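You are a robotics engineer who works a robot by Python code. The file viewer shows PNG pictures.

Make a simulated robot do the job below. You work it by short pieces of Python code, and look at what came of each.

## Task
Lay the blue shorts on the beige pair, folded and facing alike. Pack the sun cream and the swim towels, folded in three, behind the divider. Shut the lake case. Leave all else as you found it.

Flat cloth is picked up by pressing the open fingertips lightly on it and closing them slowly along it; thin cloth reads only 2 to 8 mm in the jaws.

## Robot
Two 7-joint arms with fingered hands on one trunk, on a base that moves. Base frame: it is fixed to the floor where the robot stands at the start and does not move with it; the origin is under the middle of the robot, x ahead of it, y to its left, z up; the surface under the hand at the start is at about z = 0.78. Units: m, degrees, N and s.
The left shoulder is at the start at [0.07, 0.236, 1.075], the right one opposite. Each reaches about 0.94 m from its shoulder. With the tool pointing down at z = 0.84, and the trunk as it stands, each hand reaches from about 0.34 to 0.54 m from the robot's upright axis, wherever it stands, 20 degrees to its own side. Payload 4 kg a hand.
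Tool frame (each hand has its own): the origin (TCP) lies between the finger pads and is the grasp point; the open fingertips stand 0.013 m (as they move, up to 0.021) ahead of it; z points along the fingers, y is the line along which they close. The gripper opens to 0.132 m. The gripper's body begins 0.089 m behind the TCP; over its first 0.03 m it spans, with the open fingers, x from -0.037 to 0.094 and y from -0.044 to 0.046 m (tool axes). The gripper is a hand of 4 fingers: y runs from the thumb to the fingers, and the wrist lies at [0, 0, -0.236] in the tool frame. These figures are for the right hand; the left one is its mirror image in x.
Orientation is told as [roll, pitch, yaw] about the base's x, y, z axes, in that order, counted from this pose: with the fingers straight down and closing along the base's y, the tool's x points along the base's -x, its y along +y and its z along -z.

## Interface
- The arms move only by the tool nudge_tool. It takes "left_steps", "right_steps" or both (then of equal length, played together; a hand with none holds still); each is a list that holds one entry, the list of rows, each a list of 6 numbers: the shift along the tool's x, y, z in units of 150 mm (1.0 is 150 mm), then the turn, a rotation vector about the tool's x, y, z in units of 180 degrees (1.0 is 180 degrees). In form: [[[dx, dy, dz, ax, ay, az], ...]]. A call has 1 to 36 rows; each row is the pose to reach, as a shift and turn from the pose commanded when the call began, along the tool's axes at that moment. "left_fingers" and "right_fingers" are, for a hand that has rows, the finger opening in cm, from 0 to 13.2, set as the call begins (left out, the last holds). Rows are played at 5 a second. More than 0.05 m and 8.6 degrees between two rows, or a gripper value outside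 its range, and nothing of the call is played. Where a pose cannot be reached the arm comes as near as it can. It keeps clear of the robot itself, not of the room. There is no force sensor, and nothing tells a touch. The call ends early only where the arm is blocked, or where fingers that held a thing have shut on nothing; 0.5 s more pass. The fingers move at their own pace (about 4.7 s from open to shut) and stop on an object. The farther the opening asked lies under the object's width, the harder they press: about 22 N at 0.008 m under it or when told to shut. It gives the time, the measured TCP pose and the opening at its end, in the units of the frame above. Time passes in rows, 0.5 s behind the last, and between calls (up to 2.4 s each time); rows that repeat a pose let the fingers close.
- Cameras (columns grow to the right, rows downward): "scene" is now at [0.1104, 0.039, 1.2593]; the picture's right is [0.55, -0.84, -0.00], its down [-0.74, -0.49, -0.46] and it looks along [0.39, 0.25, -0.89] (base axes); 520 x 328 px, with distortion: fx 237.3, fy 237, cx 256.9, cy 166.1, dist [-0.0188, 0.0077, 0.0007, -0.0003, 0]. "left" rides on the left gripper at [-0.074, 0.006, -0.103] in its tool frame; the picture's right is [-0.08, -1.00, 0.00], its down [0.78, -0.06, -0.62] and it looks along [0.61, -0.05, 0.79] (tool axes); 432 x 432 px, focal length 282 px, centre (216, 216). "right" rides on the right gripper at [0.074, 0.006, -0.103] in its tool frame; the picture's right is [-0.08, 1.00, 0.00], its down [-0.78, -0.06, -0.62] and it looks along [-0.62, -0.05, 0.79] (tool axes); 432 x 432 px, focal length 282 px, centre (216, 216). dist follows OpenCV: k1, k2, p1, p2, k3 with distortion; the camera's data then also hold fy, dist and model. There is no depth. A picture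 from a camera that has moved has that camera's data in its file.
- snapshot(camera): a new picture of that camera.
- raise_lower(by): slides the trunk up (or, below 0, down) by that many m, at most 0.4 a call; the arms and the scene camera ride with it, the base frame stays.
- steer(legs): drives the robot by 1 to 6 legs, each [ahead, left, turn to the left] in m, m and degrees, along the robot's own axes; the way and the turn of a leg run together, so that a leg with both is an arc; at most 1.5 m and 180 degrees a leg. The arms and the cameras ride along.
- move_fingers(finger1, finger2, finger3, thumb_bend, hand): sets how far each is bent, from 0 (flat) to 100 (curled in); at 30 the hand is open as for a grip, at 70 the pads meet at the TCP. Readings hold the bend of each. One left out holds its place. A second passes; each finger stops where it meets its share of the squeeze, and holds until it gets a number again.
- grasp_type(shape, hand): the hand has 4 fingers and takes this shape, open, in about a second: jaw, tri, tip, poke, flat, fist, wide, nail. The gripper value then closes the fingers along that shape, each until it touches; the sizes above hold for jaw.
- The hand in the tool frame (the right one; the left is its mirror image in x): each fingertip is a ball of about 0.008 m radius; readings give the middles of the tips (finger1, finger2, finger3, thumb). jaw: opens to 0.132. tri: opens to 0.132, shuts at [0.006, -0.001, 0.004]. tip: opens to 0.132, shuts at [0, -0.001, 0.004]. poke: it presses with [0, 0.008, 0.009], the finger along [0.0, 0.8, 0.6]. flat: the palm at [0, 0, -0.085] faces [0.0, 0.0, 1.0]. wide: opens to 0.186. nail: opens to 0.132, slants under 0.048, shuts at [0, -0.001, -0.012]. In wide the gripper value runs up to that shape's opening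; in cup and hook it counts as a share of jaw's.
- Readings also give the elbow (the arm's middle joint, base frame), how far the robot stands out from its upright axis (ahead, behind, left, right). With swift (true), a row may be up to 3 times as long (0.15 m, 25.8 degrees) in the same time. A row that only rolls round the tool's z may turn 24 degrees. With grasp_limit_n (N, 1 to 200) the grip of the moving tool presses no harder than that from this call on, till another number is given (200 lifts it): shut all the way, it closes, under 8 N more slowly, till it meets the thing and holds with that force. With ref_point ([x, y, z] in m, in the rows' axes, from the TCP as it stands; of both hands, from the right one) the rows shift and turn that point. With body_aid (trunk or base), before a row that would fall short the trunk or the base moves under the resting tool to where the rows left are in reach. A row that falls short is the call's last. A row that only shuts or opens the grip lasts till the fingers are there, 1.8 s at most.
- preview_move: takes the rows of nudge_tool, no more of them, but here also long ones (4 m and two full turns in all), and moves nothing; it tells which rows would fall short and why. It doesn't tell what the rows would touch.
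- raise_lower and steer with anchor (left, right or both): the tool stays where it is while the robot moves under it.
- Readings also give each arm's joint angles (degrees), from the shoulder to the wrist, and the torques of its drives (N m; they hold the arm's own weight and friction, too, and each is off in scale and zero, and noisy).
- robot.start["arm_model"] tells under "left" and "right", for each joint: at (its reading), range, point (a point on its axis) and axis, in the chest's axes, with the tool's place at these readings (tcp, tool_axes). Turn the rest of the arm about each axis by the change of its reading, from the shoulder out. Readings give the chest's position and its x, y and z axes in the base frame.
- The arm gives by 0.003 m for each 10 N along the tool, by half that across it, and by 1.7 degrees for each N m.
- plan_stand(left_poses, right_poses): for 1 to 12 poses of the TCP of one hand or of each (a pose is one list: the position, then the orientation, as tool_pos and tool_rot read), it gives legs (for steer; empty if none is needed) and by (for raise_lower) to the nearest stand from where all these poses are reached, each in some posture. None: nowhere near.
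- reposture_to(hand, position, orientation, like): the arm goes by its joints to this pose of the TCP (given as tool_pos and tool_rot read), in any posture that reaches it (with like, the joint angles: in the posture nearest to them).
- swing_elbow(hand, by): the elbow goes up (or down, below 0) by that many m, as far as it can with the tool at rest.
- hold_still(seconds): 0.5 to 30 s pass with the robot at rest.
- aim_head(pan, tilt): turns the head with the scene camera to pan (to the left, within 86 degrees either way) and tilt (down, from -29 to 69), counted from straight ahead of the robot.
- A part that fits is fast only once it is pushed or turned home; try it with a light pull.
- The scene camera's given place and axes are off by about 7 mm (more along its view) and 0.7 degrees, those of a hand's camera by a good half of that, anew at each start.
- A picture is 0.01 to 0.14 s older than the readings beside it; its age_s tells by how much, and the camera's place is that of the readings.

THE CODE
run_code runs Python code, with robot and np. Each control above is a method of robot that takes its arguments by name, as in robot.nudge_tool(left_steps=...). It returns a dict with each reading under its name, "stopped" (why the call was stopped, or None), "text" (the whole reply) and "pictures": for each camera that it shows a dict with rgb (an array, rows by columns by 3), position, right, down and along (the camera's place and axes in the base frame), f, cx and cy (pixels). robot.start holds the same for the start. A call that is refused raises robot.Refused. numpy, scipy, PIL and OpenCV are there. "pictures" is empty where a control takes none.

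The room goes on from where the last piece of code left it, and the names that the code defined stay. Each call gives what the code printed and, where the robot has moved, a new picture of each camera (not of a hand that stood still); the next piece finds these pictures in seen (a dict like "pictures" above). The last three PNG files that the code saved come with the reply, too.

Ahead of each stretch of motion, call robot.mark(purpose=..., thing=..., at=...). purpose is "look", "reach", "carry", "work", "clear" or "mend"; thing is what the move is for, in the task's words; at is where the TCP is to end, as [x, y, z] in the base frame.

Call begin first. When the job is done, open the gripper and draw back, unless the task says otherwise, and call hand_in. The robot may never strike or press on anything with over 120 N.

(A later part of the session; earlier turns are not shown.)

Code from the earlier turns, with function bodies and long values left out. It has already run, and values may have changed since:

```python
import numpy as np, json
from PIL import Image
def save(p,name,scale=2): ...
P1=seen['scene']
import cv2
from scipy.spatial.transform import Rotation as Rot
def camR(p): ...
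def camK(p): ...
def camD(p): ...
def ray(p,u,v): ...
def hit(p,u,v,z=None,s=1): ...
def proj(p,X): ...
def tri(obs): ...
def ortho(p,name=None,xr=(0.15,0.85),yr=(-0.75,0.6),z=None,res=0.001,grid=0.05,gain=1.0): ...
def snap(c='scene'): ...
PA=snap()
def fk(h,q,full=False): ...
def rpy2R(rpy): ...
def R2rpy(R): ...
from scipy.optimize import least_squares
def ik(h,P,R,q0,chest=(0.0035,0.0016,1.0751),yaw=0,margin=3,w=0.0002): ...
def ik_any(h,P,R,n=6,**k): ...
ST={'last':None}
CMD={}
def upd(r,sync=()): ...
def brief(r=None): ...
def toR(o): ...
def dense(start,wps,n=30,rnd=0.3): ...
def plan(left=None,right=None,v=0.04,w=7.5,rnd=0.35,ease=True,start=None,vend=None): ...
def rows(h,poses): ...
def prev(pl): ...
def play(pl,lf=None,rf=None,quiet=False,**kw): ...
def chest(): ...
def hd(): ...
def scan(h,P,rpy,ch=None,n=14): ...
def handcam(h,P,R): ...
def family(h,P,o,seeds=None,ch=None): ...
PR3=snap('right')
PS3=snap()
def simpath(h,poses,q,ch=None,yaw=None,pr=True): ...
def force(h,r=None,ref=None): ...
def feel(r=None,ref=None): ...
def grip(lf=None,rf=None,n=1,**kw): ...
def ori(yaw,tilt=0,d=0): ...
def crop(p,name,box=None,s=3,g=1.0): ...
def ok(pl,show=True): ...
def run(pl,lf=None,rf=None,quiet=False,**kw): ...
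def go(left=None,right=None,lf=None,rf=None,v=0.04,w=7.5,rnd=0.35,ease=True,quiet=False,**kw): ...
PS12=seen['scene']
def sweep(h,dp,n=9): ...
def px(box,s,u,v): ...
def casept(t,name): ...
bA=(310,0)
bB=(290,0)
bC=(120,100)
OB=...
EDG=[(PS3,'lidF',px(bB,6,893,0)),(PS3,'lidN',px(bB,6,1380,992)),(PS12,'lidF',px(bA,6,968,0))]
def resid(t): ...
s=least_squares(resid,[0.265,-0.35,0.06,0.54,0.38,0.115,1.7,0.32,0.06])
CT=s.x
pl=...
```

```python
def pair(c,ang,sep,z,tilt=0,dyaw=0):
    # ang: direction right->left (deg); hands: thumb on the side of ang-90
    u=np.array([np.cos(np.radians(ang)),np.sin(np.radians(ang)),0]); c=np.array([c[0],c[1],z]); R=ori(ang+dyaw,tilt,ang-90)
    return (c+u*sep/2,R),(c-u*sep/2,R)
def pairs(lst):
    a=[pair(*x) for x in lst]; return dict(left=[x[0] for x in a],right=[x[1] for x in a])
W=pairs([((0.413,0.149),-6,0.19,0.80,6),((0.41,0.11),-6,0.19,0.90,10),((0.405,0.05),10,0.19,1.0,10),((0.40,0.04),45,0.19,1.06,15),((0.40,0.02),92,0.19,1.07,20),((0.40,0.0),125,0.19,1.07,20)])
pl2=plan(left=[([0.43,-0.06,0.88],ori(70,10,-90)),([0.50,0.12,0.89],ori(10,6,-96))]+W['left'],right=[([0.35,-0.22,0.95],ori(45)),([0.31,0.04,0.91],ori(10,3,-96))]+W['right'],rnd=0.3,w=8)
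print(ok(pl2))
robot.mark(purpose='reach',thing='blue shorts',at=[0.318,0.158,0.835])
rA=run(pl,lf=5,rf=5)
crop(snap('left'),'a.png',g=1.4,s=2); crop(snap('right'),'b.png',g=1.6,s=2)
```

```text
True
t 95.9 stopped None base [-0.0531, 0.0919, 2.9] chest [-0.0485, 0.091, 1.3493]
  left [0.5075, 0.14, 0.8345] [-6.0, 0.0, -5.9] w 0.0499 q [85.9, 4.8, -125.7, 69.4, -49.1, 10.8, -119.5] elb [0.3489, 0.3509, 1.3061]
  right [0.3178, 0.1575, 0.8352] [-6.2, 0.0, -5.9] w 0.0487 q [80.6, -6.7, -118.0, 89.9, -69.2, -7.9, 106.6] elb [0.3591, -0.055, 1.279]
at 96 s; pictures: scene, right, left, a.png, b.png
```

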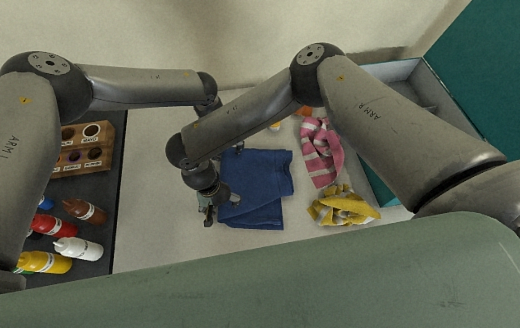

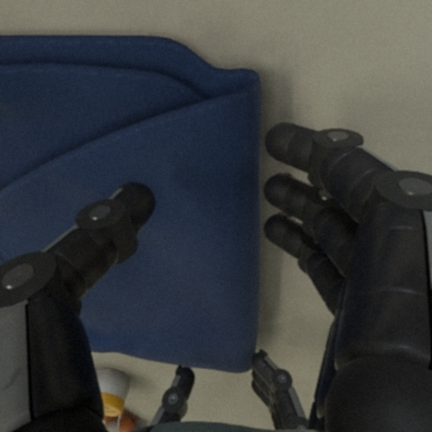

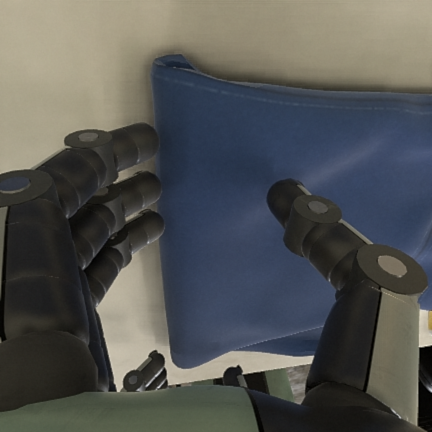

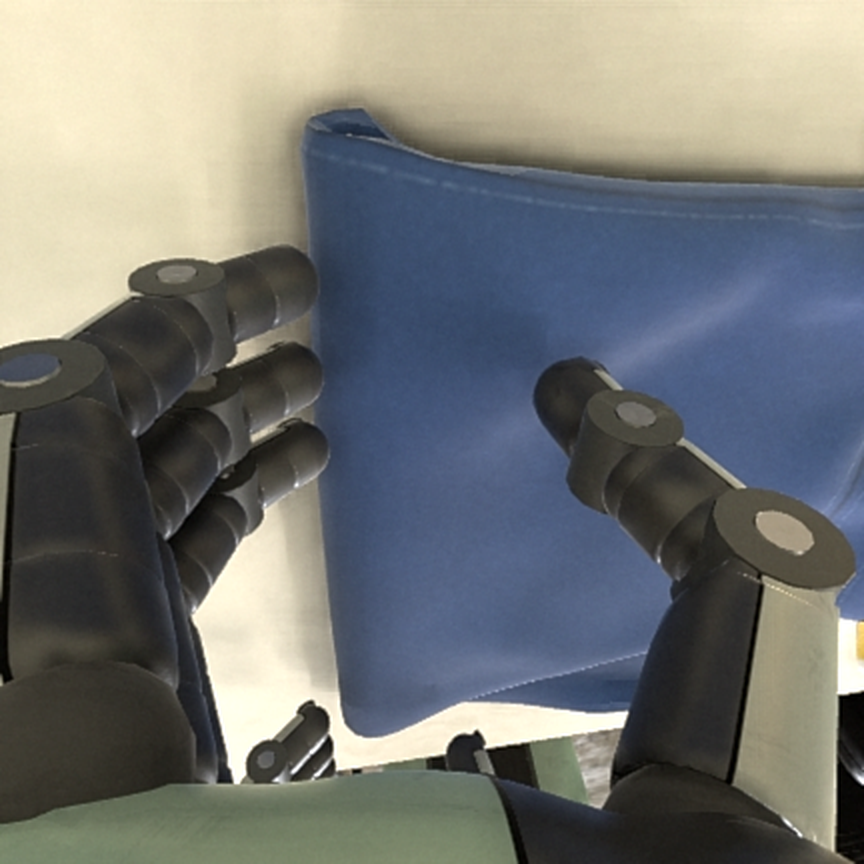

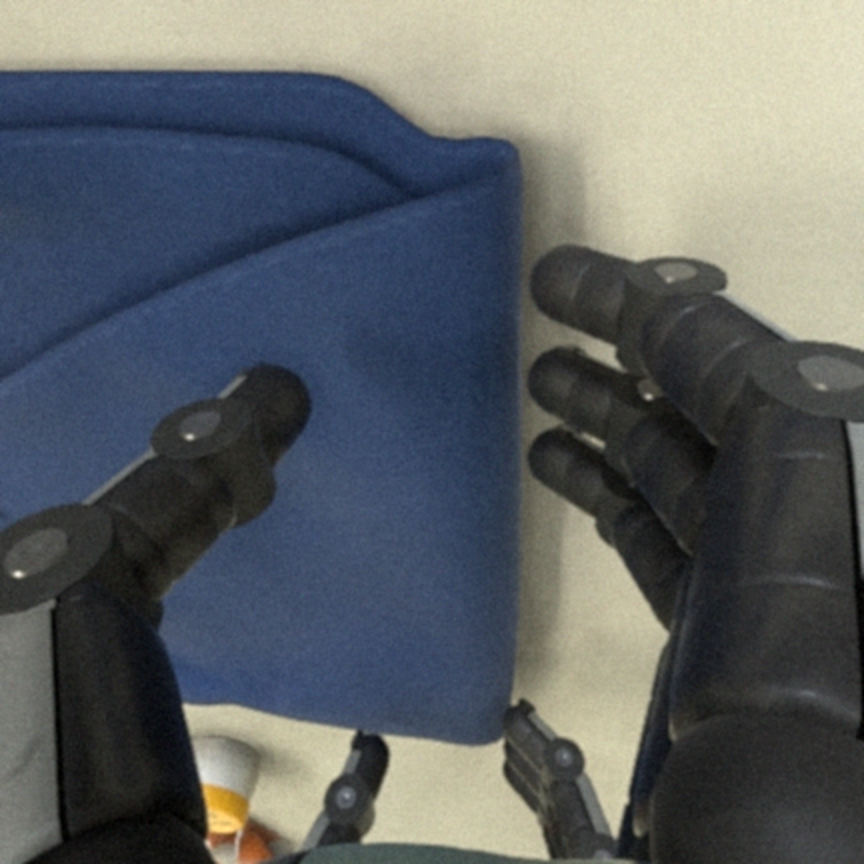

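```python
PL15=snap('left'); PR15=snap('right')
for uv in [(305,130),(318,400),(340,700),(350,110)]: print('L',hit(PL15,*uv,0.795,2).round(3))
for uv in [(520,150),(522,400),(515,700),(300,72)]: print('R',hit(PR15,*uv,0.795,2).round(3))
```

```text
L [0.558 0.163 0.795]
L [0.485 0.171 0.795]
L [0.304 0.187 0.795]
L [0.561 0.153 0.795]
R [0.276 0.182 0.795]
R [0.345 0.177 0.795]
R [0.529 0.158 0.795]
R [0.253 0.136 0.795]
at 96 s; pictures: none, as the robot has not moved
```

```python
robot.mark(purpose='work',thing='blue shorts',at=[0.320,0.137,0.80])
r=go(left=[([0.509,0.147,0.797],None)],right=[([0.322,0.158,0.797],None)],v=0.015,quiet=True); feel(r,rA)
```

```text
left dev mm [0.1 0.2 1.2] w 0.0505 bend [55.0, 55.0, 55.0, 54.0] tipz [0.0053, 0.0059, 0.0056, 0.003] tq [20.01, 0.05, 5.18, -2.66, -0.05, -0.18, 0.13] F [-0.8 -0.8  3.1]
  right dev mm [-0.6  0.5  0.6] w 0.049 bend [55.0, 55.0, 55.0, 55.0] tipz [0.0059, 0.0054, 0.0045, 0.0044] tq [12.84, -0.38, 7.23, 0.74, -0.19, 0.04, 0.11] F [-0.  -0.3  4.7]
at 97 s; pictures: scene, right, left
```

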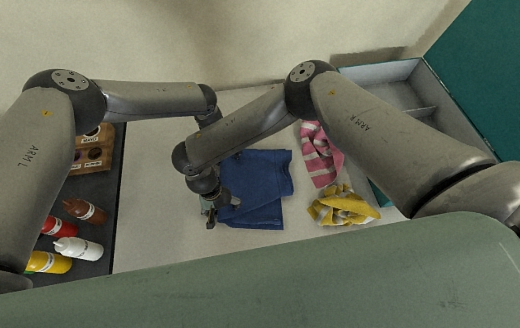

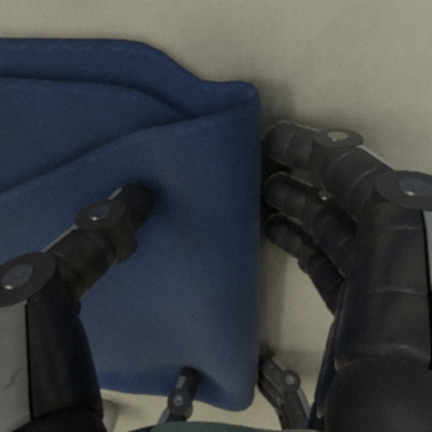

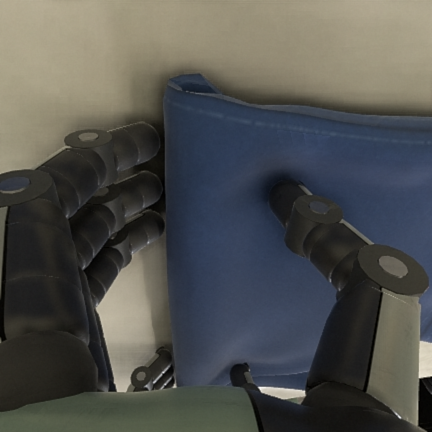

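```python
d=[-0.0022,-0.021,-0.001]
pl={'left':sweep('left',d,9),'right':sweep('right',d,9)}
for h in pl: pl[h]+= [(pl[h][-1][0]+np.array([0,0,0.002]),pl[h][-1][1])]*3
r=run(pl,lf=0,rf=0,quiet=True); feel(r,rA); print(r['left_fingertips'],r['right_fingertips'])
crop(snap('left'),'a.png',g=1.4,s=2); crop(snap('right'),'b.png',g=1.6,s=2)
```

```text
left dev mm [0.1 1.5 1.3] w 0.0107 bend [73.0, 71.0, 72.0, 60.0] tipz [0.005, 0.0059, 0.0049, 0.0036] tq [18.98, -0.65, 4.79, -2.28, -0.02, -0.5, 0.19] F [-0.9  0.2  5.7]
  right dev mm [ 0.1 -0.4  1.4] w 0.0108 bend [74.0, 72.0, 72.0, 59.0] tipz [0.0033, 0.0049, 0.0055, 0.0035] tq [12.25, -0.42, 7.15, 1.46, 0.3, 0.04, 0.11] F [ 0.9 -0.5  5.3]
[[-0.023, 0.001, 0.005], [0.0001, 0.0044, 0.0059], [0.0226, 0.0035, 0.0049], [0.0007, -0.0246, 0.0036]] [[0.0229, -0.003, 0.0033], [-0.0004, 0.0017, 0.0049], [-0.0236, 0.002, 0.0055], [-0.0008, -0.0271, 0.0035]]
at 102 s; pictures: scene, right, left, a.png, b.png
```

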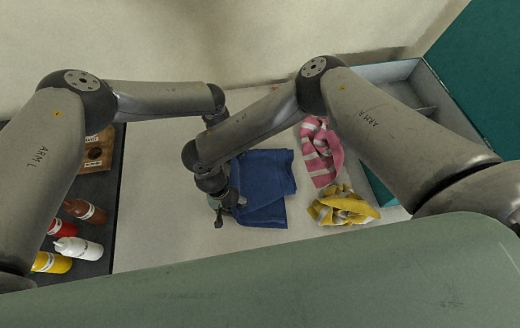

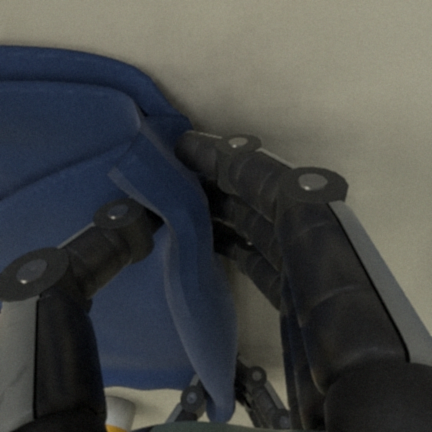

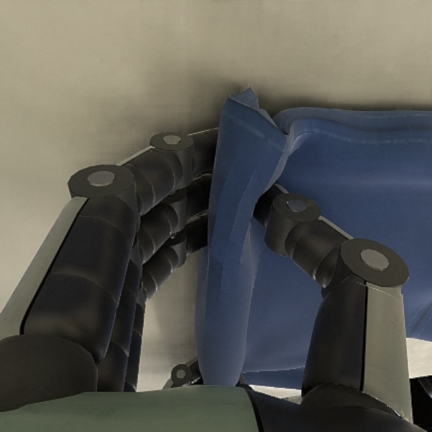

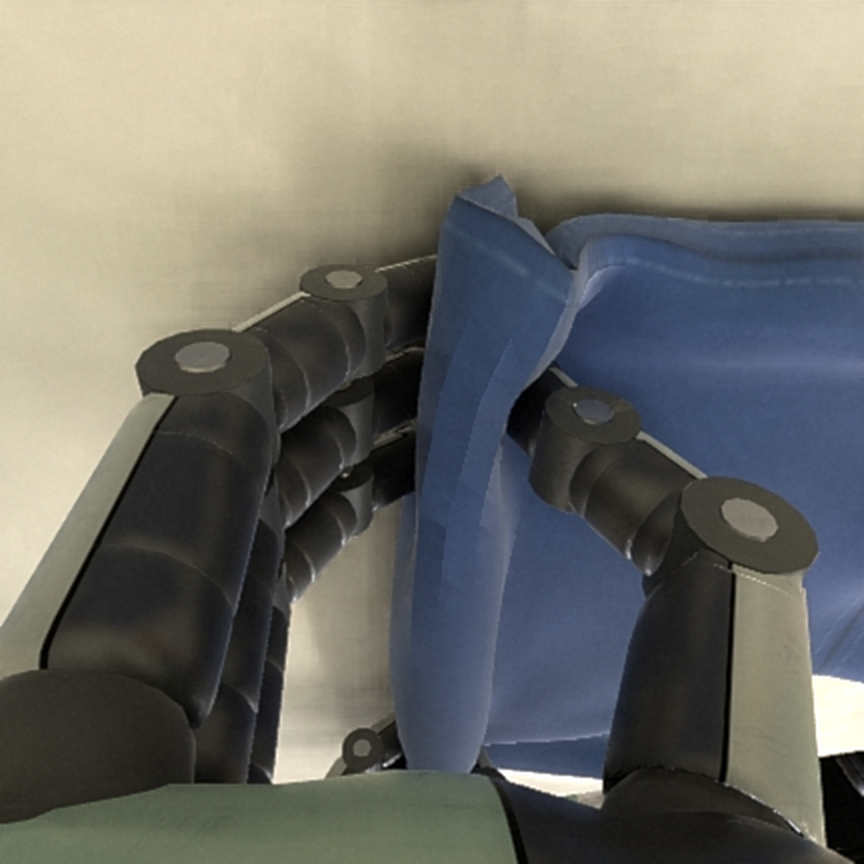

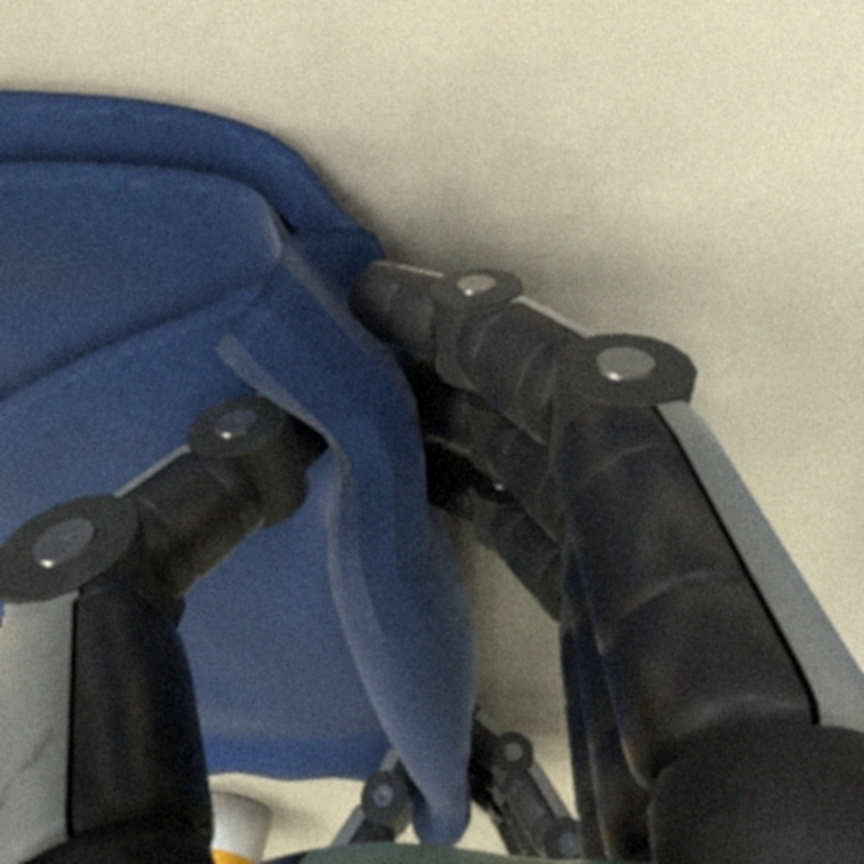

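```python
robot.mark(purpose='carry',thing='blue shorts',at=[0.40,-0.07,1.07])
W=pairs([((0.411,0.11),-4.5,0.189,0.90,10),((0.405,0.06),0,0.19,1.0,10),((0.40,0.04),40,0.19,1.06,15),((0.40,0.02),92,0.19,1.07,20)])
r=go(**W,v=0.035,w=6.5,rnd=0.5); feel(r,rA)
PS=snap(); crop(PS,'a.png',(140,60,380,260),5,1.5)
```

```text
t 108.1 stopped None base [-0.053, 0.0919, 2.8] chest [-0.0488, 0.0895, 1.3486]
  left [0.3968, 0.1134, 1.0689] [-20.3, -0.3, 92.1] w 0.0094 q [115.2, 6.9, -110.5, 121.9, -70.5, -6.4, 22.0] elb [0.3221, 0.3592, 1.4869]
  right [0.4025, -0.0745, 1.0703] [-20.3, 0.2, 92.0] w 0.0079 q [123.6, 39.5, -124.7, 139.1, -65.3, -12.4, 4.7] elb [0.2861, -0.329, 1.491]
  left dev mm [ 0.1 -1.5 -1.1] w 0.0094 bend [73.0, 72.0, 73.0, 61.0] tipz [0.0049, 0.0058, 0.0047, 0.0028] tq [16.83, 2.19, 6.56, -3.41, -0.68, -0.68, 0.15] F [-4.7  1.3  8.3]
  right dev mm [-0.8  0.4  0.3] w 0.0079 bend [75.0, 72.0, 74.0, 61.0] tipz [0.003, 0.0055, 0.0039, 0.0023] tq [11.98, -1.08, 7.21, -2.77, -0.38, -0.39, 0.07] F [-11.7  -1.7  14.3]
at 109 s; pictures: scene, right, left, a.png
```

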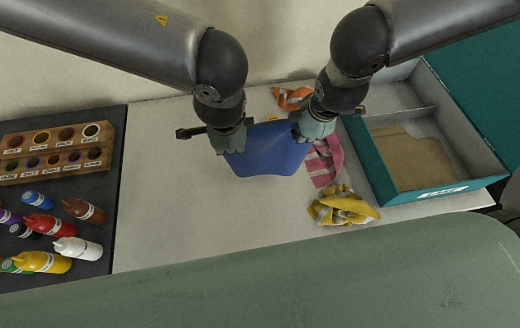

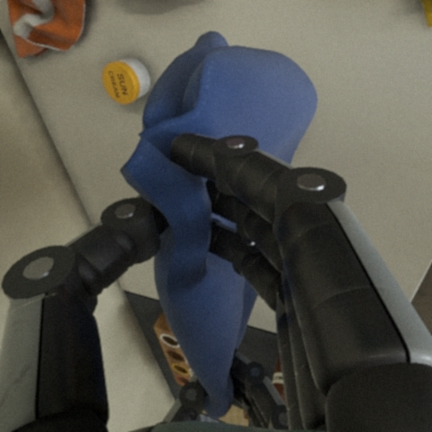

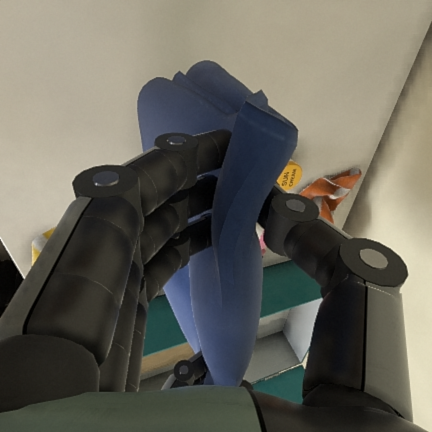

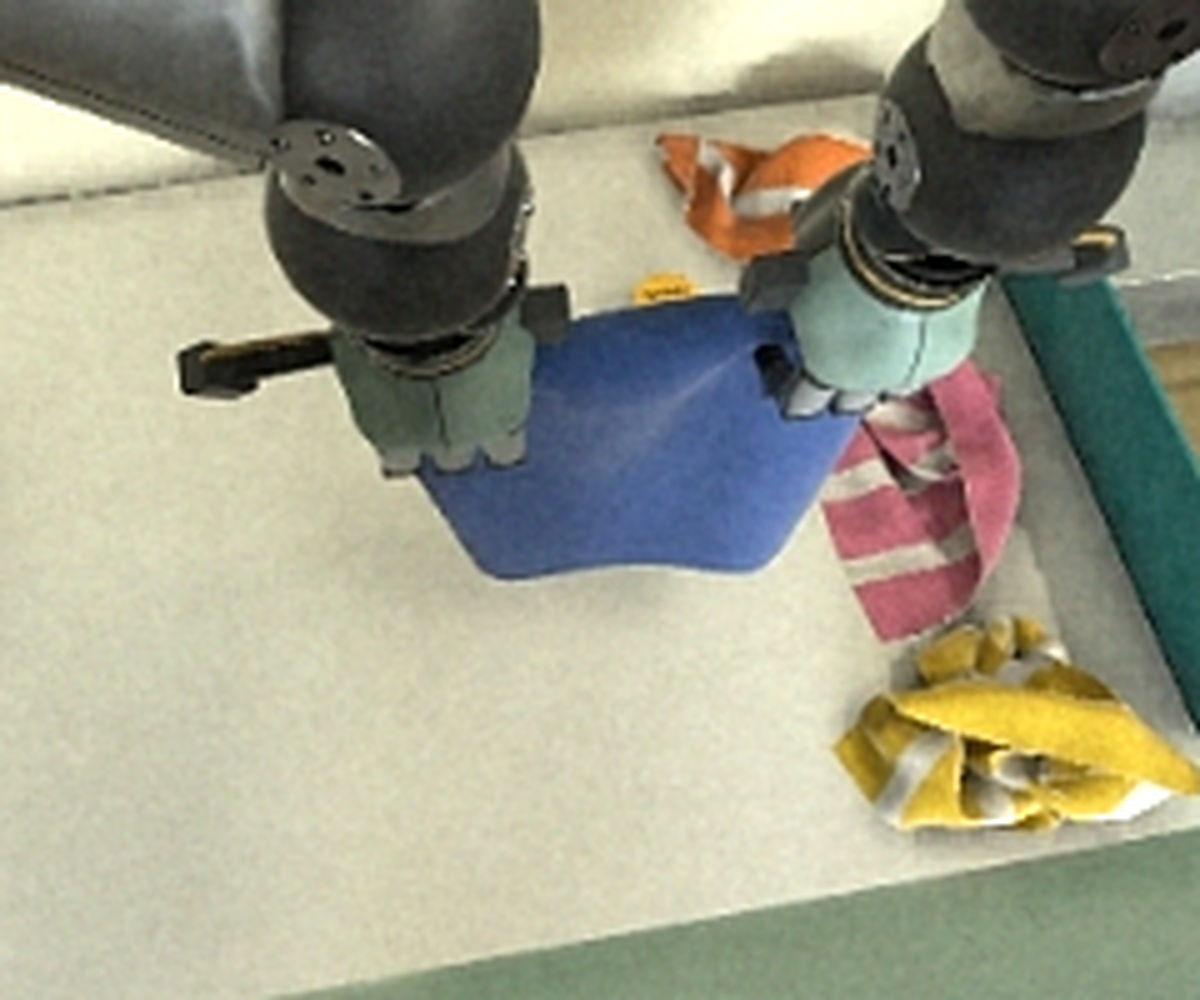

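```python
def seg(a,b,n=12): return a+(b-a)*np.linspace(0,1,n)[:,None]
def armpts(h,q,ch,yaw):
    P,R,pts,axs=fk(h,q,True); Rz=Rot.from_euler('z',yaw,degrees=True).as_matrix()
    s=1 if h=='right' else -1
    L=[(seg(pts[1],pts[3]),0.062),(seg(pts[3],pts[4]),0.05),(seg(pts[4],pts[5],4),0.05),(seg(pts[5],P-R[:,2]*0.09,6),0.048),(np.array([P+R@[0.074*s,0.006,-0.103]]),0.022)]
    return [(x@Rz.T+ch,rr) for x,rr in L]
def liddist(X,ang=None):
    t=CT.copy()
    if ang is not None: t[6]=np.radians(ang)
    hg,ex,ld=casept(t,'hg'),casept(t,'ex'),casept(t,'ld'); D=X-hg
    a=np.clip(D@ex,0,t[3]); b=np.clip(D@ld,0,t[4]+np.where(np.abs(a-t[3]/2)<0.07,0.045,0))
    return np.linalg.norm(D-a[:,None]*ex-b[:,None]*ld,axis=1)
def lidclear(h,q,ch=None,yaw=None):
    ch=chest() if ch is None else np.array(ch); yaw=hd() if yaw is None else yaw
    return [round(float((liddist(x)-rr).min()),3) for x,rr in armpts(h,q,ch,yaw)]
def rebase(pose,b0,b1,dz=0):
    Rz=Rot.from_euler('z',b1[2]-b0[2],degrees=True).as_matrix()
    return (Rz@(pose[0]-np.array([b0[0],b0[1],0]))+np.array([b1[0],b1[1],dz]),Rz@pose[1])
b0=ST['last']['robot x, y, heading']; b1=(0.03,-0.18,-32)
st={h:rebase(CMD[h],b0,b1,0.09) for h in CMD}; print({h:st[h][0].round(2) for h in st})
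def casexy(a,b):
    return (np.array([CT[0],CT[1],0])+a*casept(CT,'ex')+b*casept(CT,'ey'))[:2]
bc=0.165
W=pairs([(casexy(0.30,bc),93.2,0.19,1.13,15),(casexy(0.325,bc),93.2,0.19,1.05,15),(casexy(0.20,bc),93.2,0.19,0.93,12),(casexy(0.082,bc),93.2,0.19,0.83,3),(casexy(0.082,bc),93.2,0.19,0.83,-15)])
print(W['left'][-1][0],W['right'][-1][0])
pl=plan(**W,start=st)
for h in pl:
    o=simpath(h,pl[h],ST['last'][h+'_joint angles'],ch=(b1[0],b1[1],1.44),yaw=b1[2])
    print([min(lidclear(h,q,(b1[0],b1[1],1.44),b1[2])) for q,e,a in o])
```

```text
{'left': array([ 0.41, -0.42,  1.16]), 'right': array([ 0.31, -0.58,  1.16])}
[ 0.35150682 -0.41922681  0.83      ] [ 0.36211291 -0.60893055  0.83      ]
    left 0 [ 114.    9. -112.  119.  -70.   -6.   21.] 0.0 0.0
    left 5 [ 110.   13. -117.  101.  -71.    0.   23.] 0.0 0.0
    left 10 [  96.    9. -123.   88.  -63.   -6.   24.] 0.0 0.0
    left 15 [  79.   -1. -126.   84.  -57.  -13.   32.] 0.0 0.0
    left 20 [  71.    2. -124.   73.  -47.    6.   19.] 0.0 0.0
[0.324, 0.321, 0.318, 0.315, 0.312, 0.31, 0.306, 0.301, 0.295, 0.289, 0.284, 0.28, 0.275, 0.271, 0.266, 0.262, 0.258, 0.256, 0.256, 0.255, 0.255]
    right 0 [ 121.   38. -125.  133.  -63.  -11.   -3.] 0.0 0.0
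    right 5 [ 111.   19. -126.   89.  -50.    9.  -46.] 0.0 0.0
    right 10 [  96.    9. -132.   68.  -40.   13.  -58.] 0.0 0.0
    right 15 [  87.   18. -139.   80.  -34.    1.  -59.] 0.0 0.0
    right 20 [  78.    4. -145.   58.  -49.   23.  -62.] 0.0 0.0
[0.143, 0.13, 0.119, 0.108, 0.097, 0.087, 0.078, 0.069, 0.063, 0.057, 0.052, 0.047, 0.043, 0.038, 0.034, 0.03, 0.026, 0.022, 0.022, 0.022, 0.022]
at 109 s; pictures: none, as the robot has not moved
```

```python
def steer_to(x,y,th,**kw):
    b=ST['last']['robot x, y, heading']; a=np.radians(b[2]); dth=np.radians(th-b[2])
    d=np.array([[np.cos(a),np.sin(a)],[-np.sin(a),np.cos(a)]])@np.array([x-b[0],y-b[1]])
    if abs(dth)>1e-4:
        V=np.array([[np.sin(dth),-(1-np.cos(dth))],[1-np.cos(dth),np.sin(dth)]])/dth; d=np.linalg.solve(V,d)
    r=robot.steer(legs=[[float(d[0]),float(d[1]),float(np.degrees(dth))]],**kw); upd(r,('left','right')); brief(r); return r
robot.mark(purpose='carry',thing='blue shorts',at=[0.31,-0.58,1.16])
r=robot.raise_lower(by=0.09); upd(r,('left','right'))
r=steer_to(0.03,-0.18,-32)
print(lidclear('right',r['right_joint angles']))
```

```text
t 114.3 stopped None base [0.0289, -0.1796, -32.1] chest [0.0333, -0.185, 1.4385]
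  left [0.4115, -0.4214, 1.1582] [-20.1, -0.4, 56.9] w 0.0094 q [115.1, 7.1, -110.4, 122.0, -70.6, -6.2, 22.0] elb [0.493, -0.1759, 1.577]
  right [0.3074, -0.5793, 1.1598] [-20.0, 0.0, 56.9] w 0.0078 q [124.0, 39.6, -125.1, 139.1, -64.8, -12.1, 4.4] elb [0.0651, -0.717, 1.5821]
[0.337, 0.282, 0.239, 0.174, 0.156]
at 115 s; pictures: scene, right, left
```

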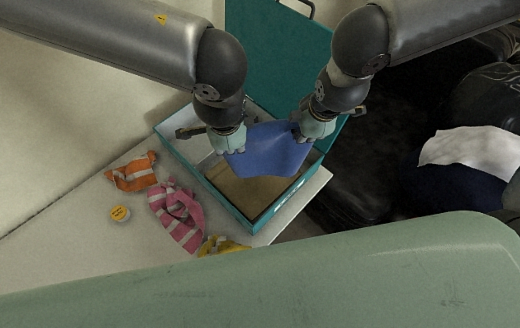

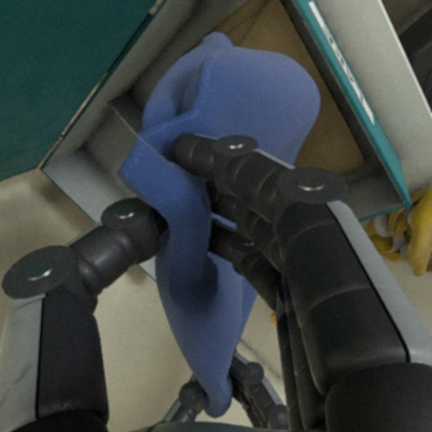

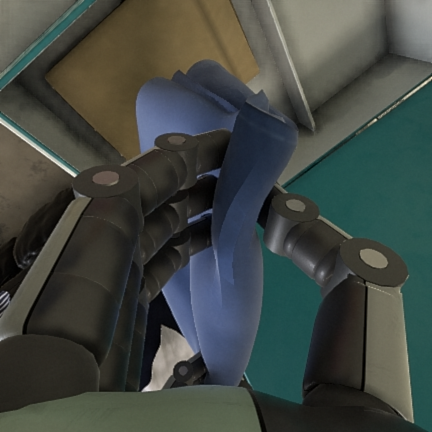

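```python
def overlay(p,name,s=2,g=1.4,extra=()):
    im=np.clip(p['rgb'].astype(float)*g,0,255).astype(np.uint8); im=cv2.resize(im,None,fx=s,fy=s,interpolation=cv2.INTER_CUBIC)
    E=[(casept(CT,a),casept(CT,b)) for a,b in [('NLt','FLt'),('FLt','FRt'),('FRt','NRt'),('NRt','NLt'),('NLb','NLt'),('NLb','FLb'),('divL','divR'),('NRt','lidN'),('lidN','lidF'),('lidF','FRt')]]+list(extra)
    for a,b in E:
        for u in proj(p,seg(np.array(a),np.array(b),40)):
            if u[0]>-1e3: cv2.circle(im,(int((u[0]+.5)*s),int((u[1]+.5)*s)),1,(255,0,0),-1)
    Image.fromarray(im).save(name)
bc=0.170
robot.mark(purpose='carry',thing='blue shorts',at=[*casexy(0.325,bc+0.095),1.075])
r=go(**pairs([(casexy(0.26,bc),90,0.19,1.15,16),(casexy(0.325,bc),93.2,0.19,1.075,15)]),v=0.03,w=6,rnd=0.5)
print(lidclear('right',r['right_joint angles']))
overlay(snap(),'a.png',3); overlay(snap('left'),'b.png'); overlay(snap('right'),'c.png')
```

```text
t 119.4 stopped None base [0.029, -0.1795, -32.1] chest [0.0363, -0.1827, 1.439]
  left [0.5954, -0.4078, 1.075] [-15.1, -0.1, 93.2] w 0.0094 q [104.7, 11.7, -123.4, 89.3, -65.6, 0.5, 21.9] elb [0.525, -0.159, 1.5099]
  right [0.6058, -0.5983, 1.0761] [-15.2, 0.3, 93.0] w 0.0074 q [99.8, 7.2, -125.5, 62.5, -48.4, 16.9, -62.0] elb [0.248, -0.6152, 1.4797]
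[0.22, 0.166, 0.13, 0.107, 0.062]
at 122 s; pictures: scene, right, left, a.png, b.png, c.png
```

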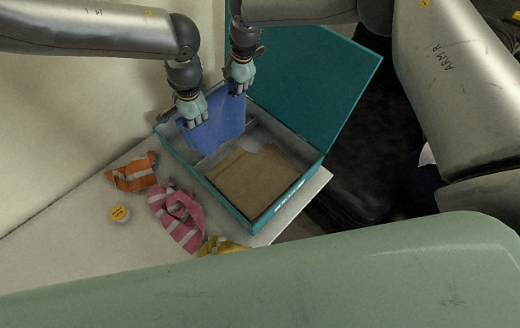

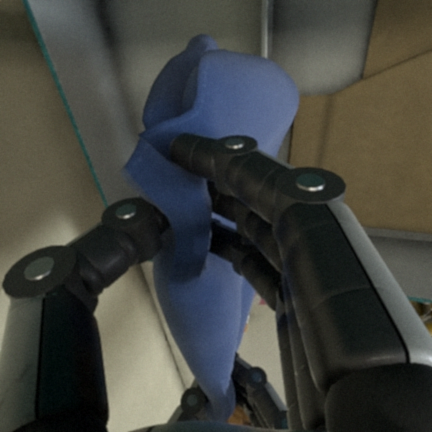

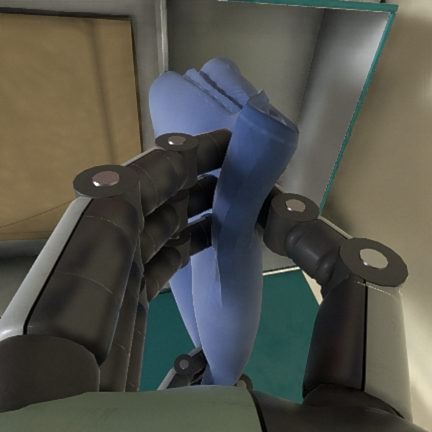

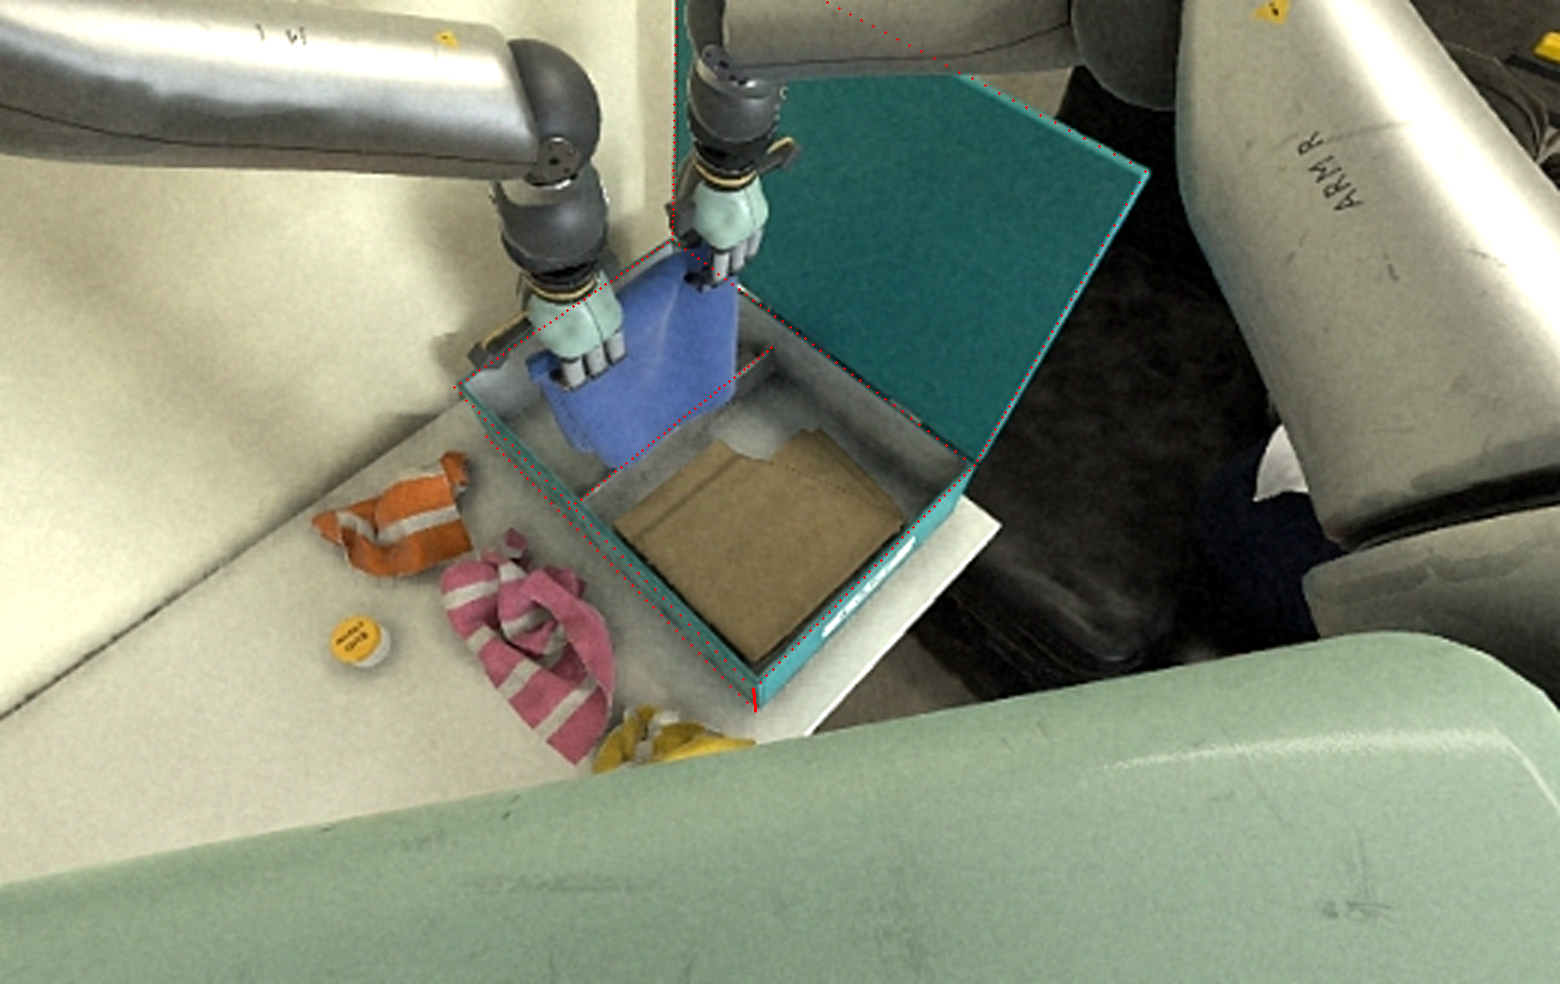

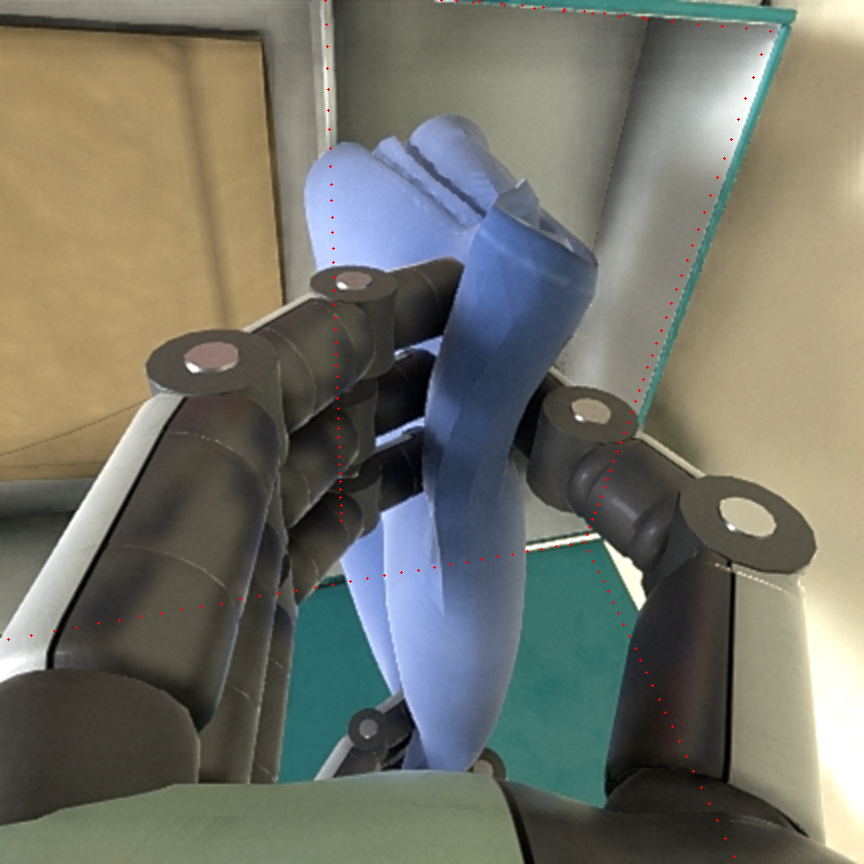

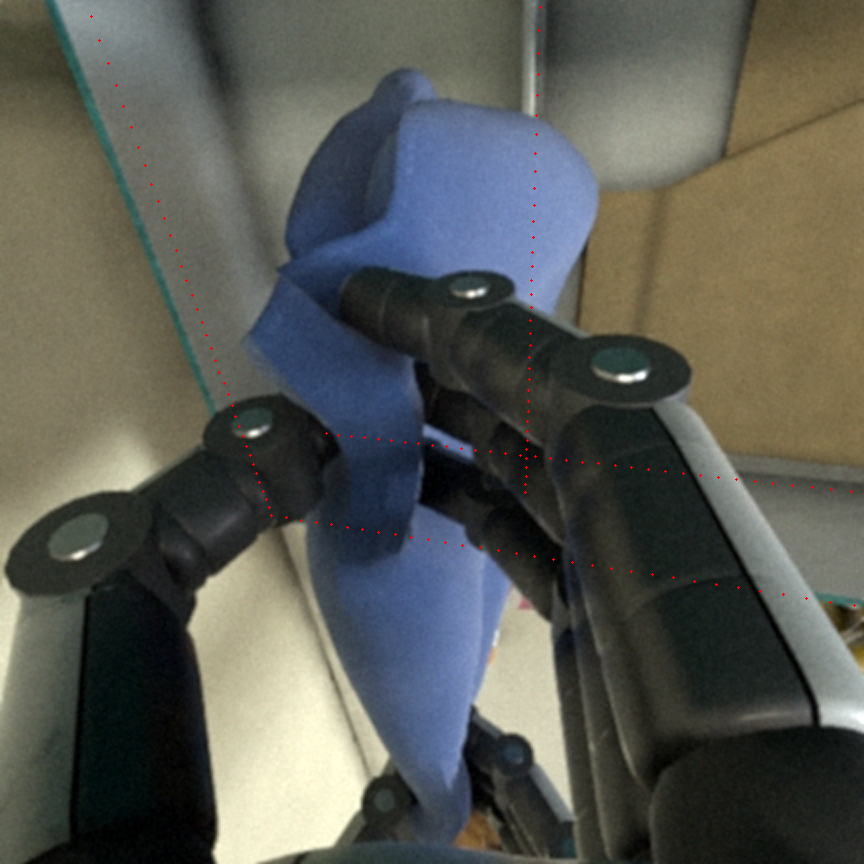

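```python
CT[3]=0.552
robot.mark(purpose='carry',thing='blue shorts',at=[*casexy(0.20,bc+0.095),0.90])
r=go(**pairs([(casexy(0.385,bc),93.2,0.19,1.035,25),(casexy(0.375,bc),93.2,0.19,0.975,25),(casexy(0.30,bc),93.2,0.19,0.945,22),(casexy(0.19,bc),93.2,0.19,0.90,15)]),v=0.022,w=6,rnd=0.5)
print(lidclear('right',r['right_joint angles']))
crop(snap(),'a.png',(130,60,360,260),5,1.5)
```

```text
t 126.2 stopped None base [0.029, -0.1795, -32.1] chest [0.0353, -0.1831, 1.4386]
  left [0.4603, -0.4165, 0.9003] [-15.1, 0.2, 93.1] w 0.0094 q [79.8, 1.6, -121.5, 84.9, -65.1, -20.9, 31.2] elb [0.4929, -0.2119, 1.3611]
  right [0.4717, -0.6071, 0.9007] [-15.1, 0.2, 93.2] w 0.0074 q [82.6, 23.7, -124.1, 79.8, -38.4, -6.8, -68.3] elb [0.1772, -0.6859, 1.3791]
[0.129, 0.089, 0.098, 0.074, 0.029]
at 126 s; pictures: scene, right, left, a.png
```

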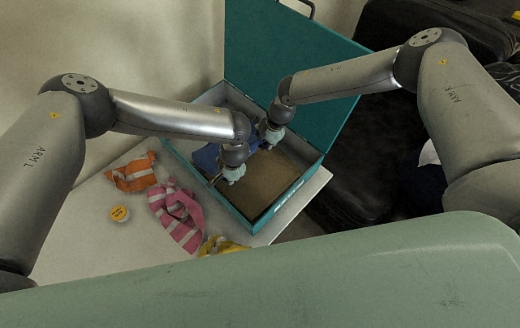

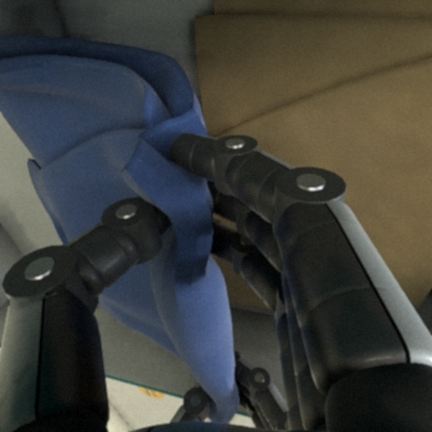

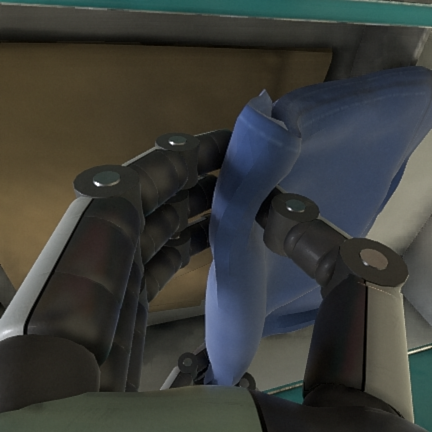

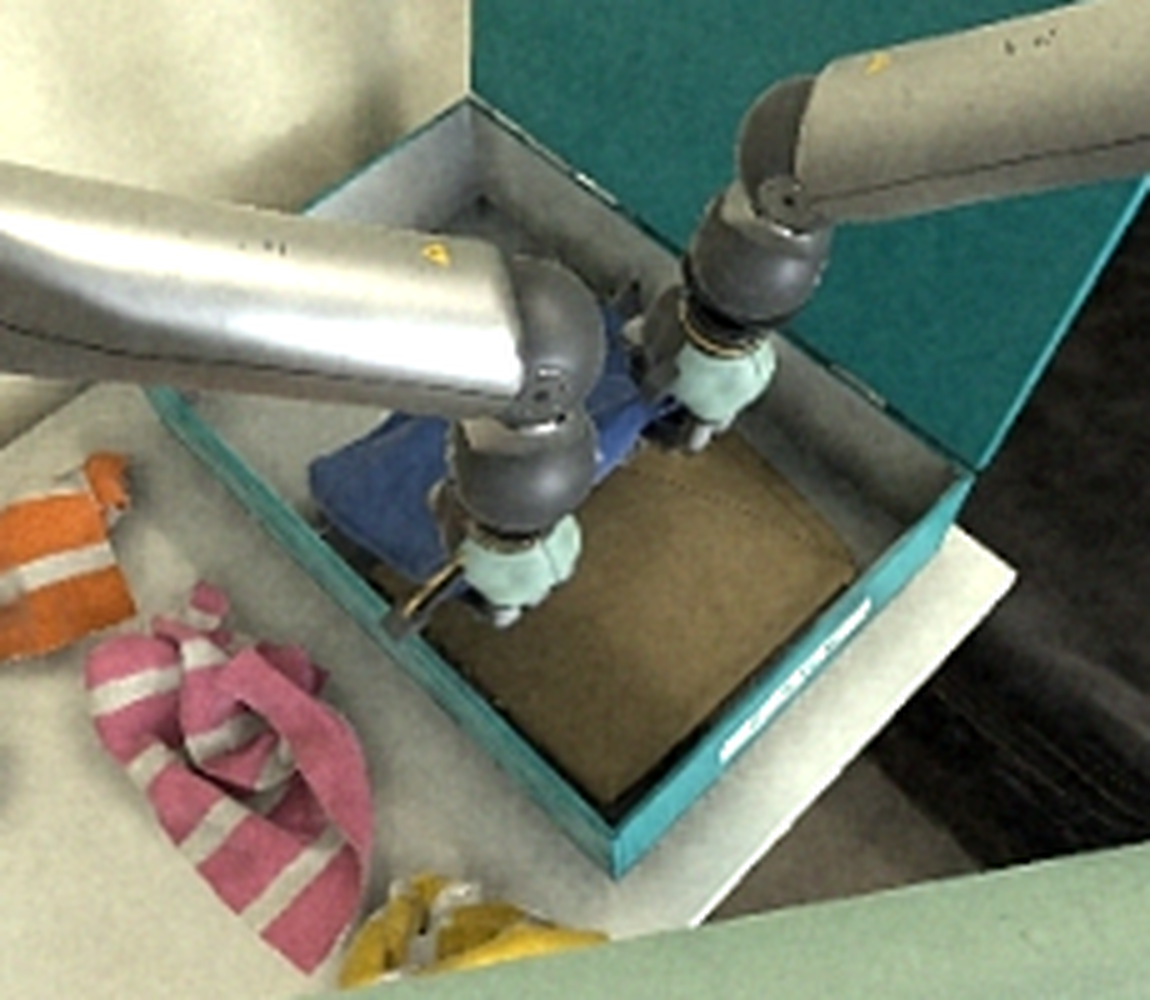

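```python
print(hit(seen['left'],10,43,0.797),hit(seen['left'],330,51,0.797),hit(seen['right'],195,17,0.79))
robot.mark(purpose='carry',thing='blue shorts',at=[*casexy(0.080,bc+0.095),0.832])
rA=ST['last']
r=go(**pairs([(casexy(0.11,bc),93.2,0.19,0.862,7),(casexy(0.080,bc),93.2,0.19,0.832,2)]),v=0.015,w=5,rnd=0.5)
print(lidclear('right',r['right_joint angles'])); feel(r,rA)
crop(snap(),'a.png',(130,60,360,260),5,1.5)
```

```text
[ 0.36539765 -0.37664301  0.797     ] [ 0.56563946 -0.36151358  0.797     ] [ 0.51398693 -0.66840618  0.79      ]
t 128.7 stopped None base [0.029, -0.1795, -32.0] chest [0.0348, -0.183, 1.4381]
  left [0.3503, -0.423, 0.8326] [-1.8, 0.2, 93.1] w 0.0094 q [69.9, -2.2, -121.5, 79.5, -57.2, -16.4, 28.5] elb [0.464, -0.2211, 1.304]
  right [0.3616, -0.613, 0.8332] [-2.0, 0.0, 93.2] w 0.0077 q [75.7, 26.2, -124.7, 79.8, -45.6, -6.9, -70.2] elb [0.1559, -0.69, 1.3409]
[0.12, 0.081, 0.087, 0.064, 0.019]
  left dev mm [0.5 1.3 0.6] w 0.0094 bend [73.0, 71.0, 73.0, 61.0] tipz [0.0056, 0.0067, 0.0053, 0.0025] tq [15.29, -3.43, 6.63, 1.3, 0.1, 0.07, 0.16] F [3.  2.3 3.8]
  right dev mm [1.2 1.  1.2] w 0.0077 bend [75.0, 71.0, 74.0, 61.0] tipz [0.003, 0.0056, 0.004, 0.0018] tq [15.89, 3.19, 6.32, 0.74, -0.54, -0.17, 0.03] F [ 5.9  2.4 -4.5]
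at 129 s; pictures: scene, right, left, a.png
```

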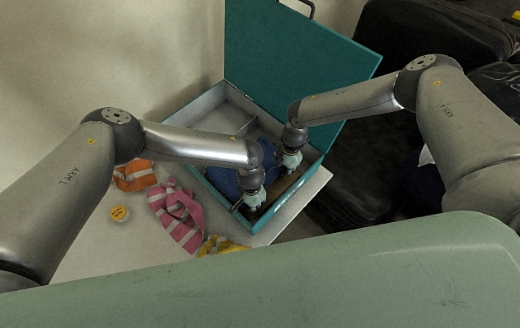

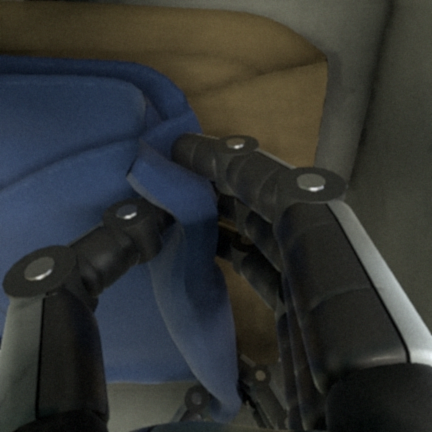

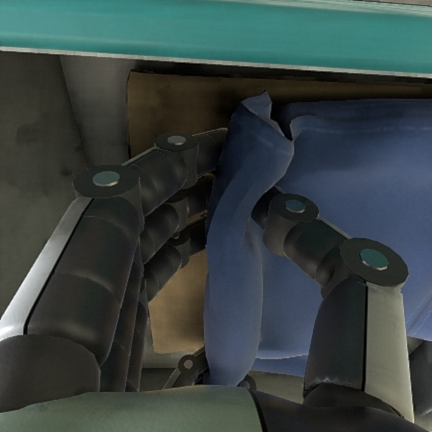

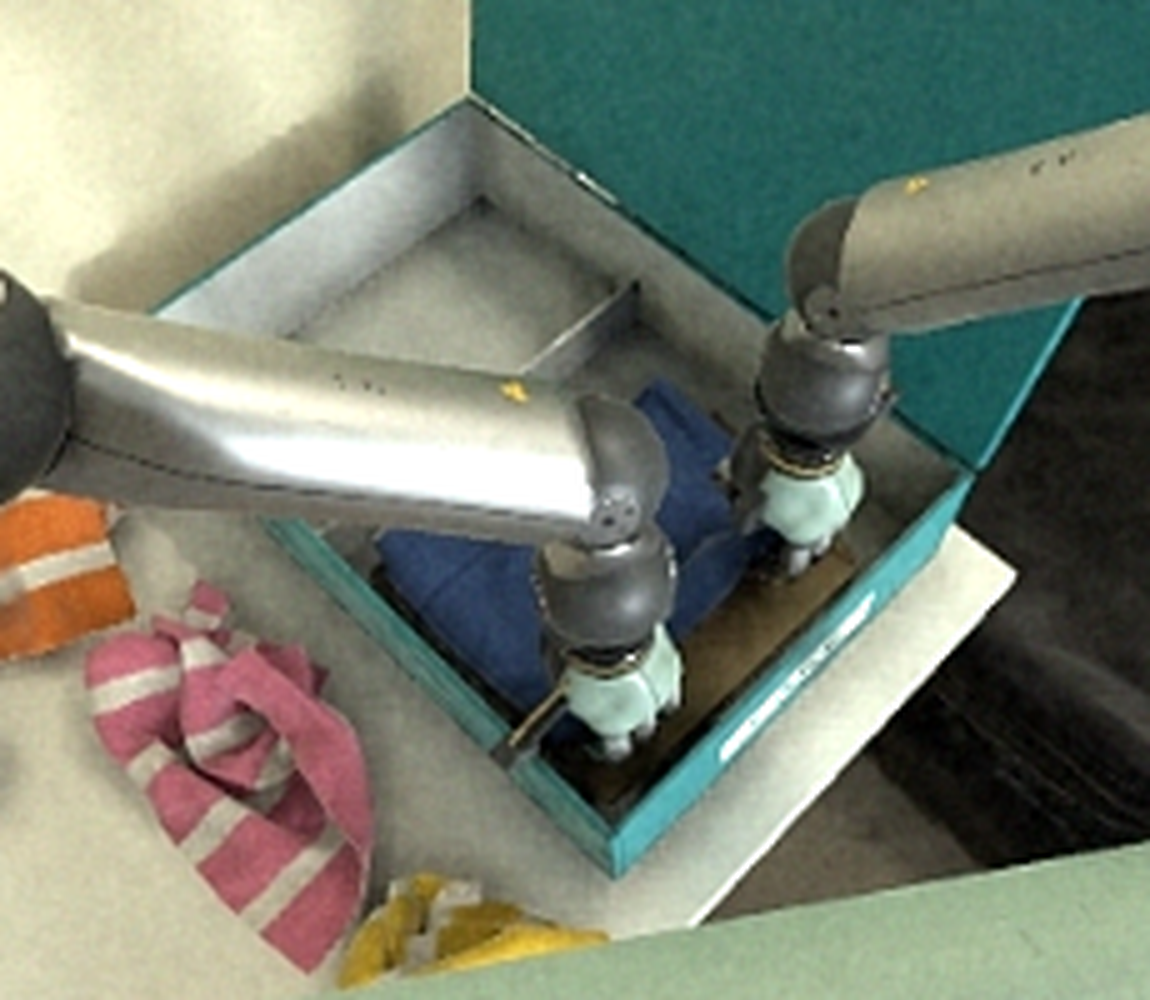

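```python
robot.mark(purpose='clear',thing='blue shorts',at=[*casexy(0.078,bc+0.095),0.835])
pl={'left':[],'right':[]}
for i in range(11):
    a,b=pair(casexy(0.080-0.002*min(1,i/6),bc),93.2,0.19,0.832+0.003*min(1,i/6),np.interp(i+1,[0,7],[2,-15])); pl['left'].append(a); pl['right'].append(b)
r=run(pl,lf=6,rf=6); feel(r,rA); print(lidclear('right',r['right_joint angles']))
```

```text
t 131.2 stopped None base [0.029, -0.1795, -32.1] chest [0.0351, -0.1824, 1.4379]
  left [0.3491, -0.4228, 0.836] [14.9, 0.1, 93.2] w 0.0604 q [69.0, 4.4, -117.7, 74.8, -52.1, 0.9, 16.6] elb [0.485, -0.1881, 1.3001]
  right [0.3604, -0.6129, 0.8367] [14.9, 0.3, 93.1] w 0.0602 q [74.4, 10.7, -127.1, 57.9, -62.1, 10.3, -72.4] elb [0.2211, -0.6239, 1.3272]
  left dev mm [1.3 1.6 1. ] w 0.0604 bend [52.0, 52.0, 52.0, 52.0] tipz [0.0049, 0.005, 0.0047, 0.003] tq [16.95, -2.69, 6.72, 0.8, -0.01, 0.16, 0.1] F [1.8 1.4 1.3]
  right dev mm [2.  1.2 1.7] w 0.0602 bend [52.0, 52.0, 52.0, 52.0] tipz [0.0052, 0.0047, 0.0058, 0.0044] tq [16.06, 1.78, 5.61, -1.31, -0.82, -0.02, 0.11] F [ 2.9  2.1 -0.2]
[0.126, 0.114, 0.087, 0.064, 0.019]
at 131 s; pictures: scene, right, left
```

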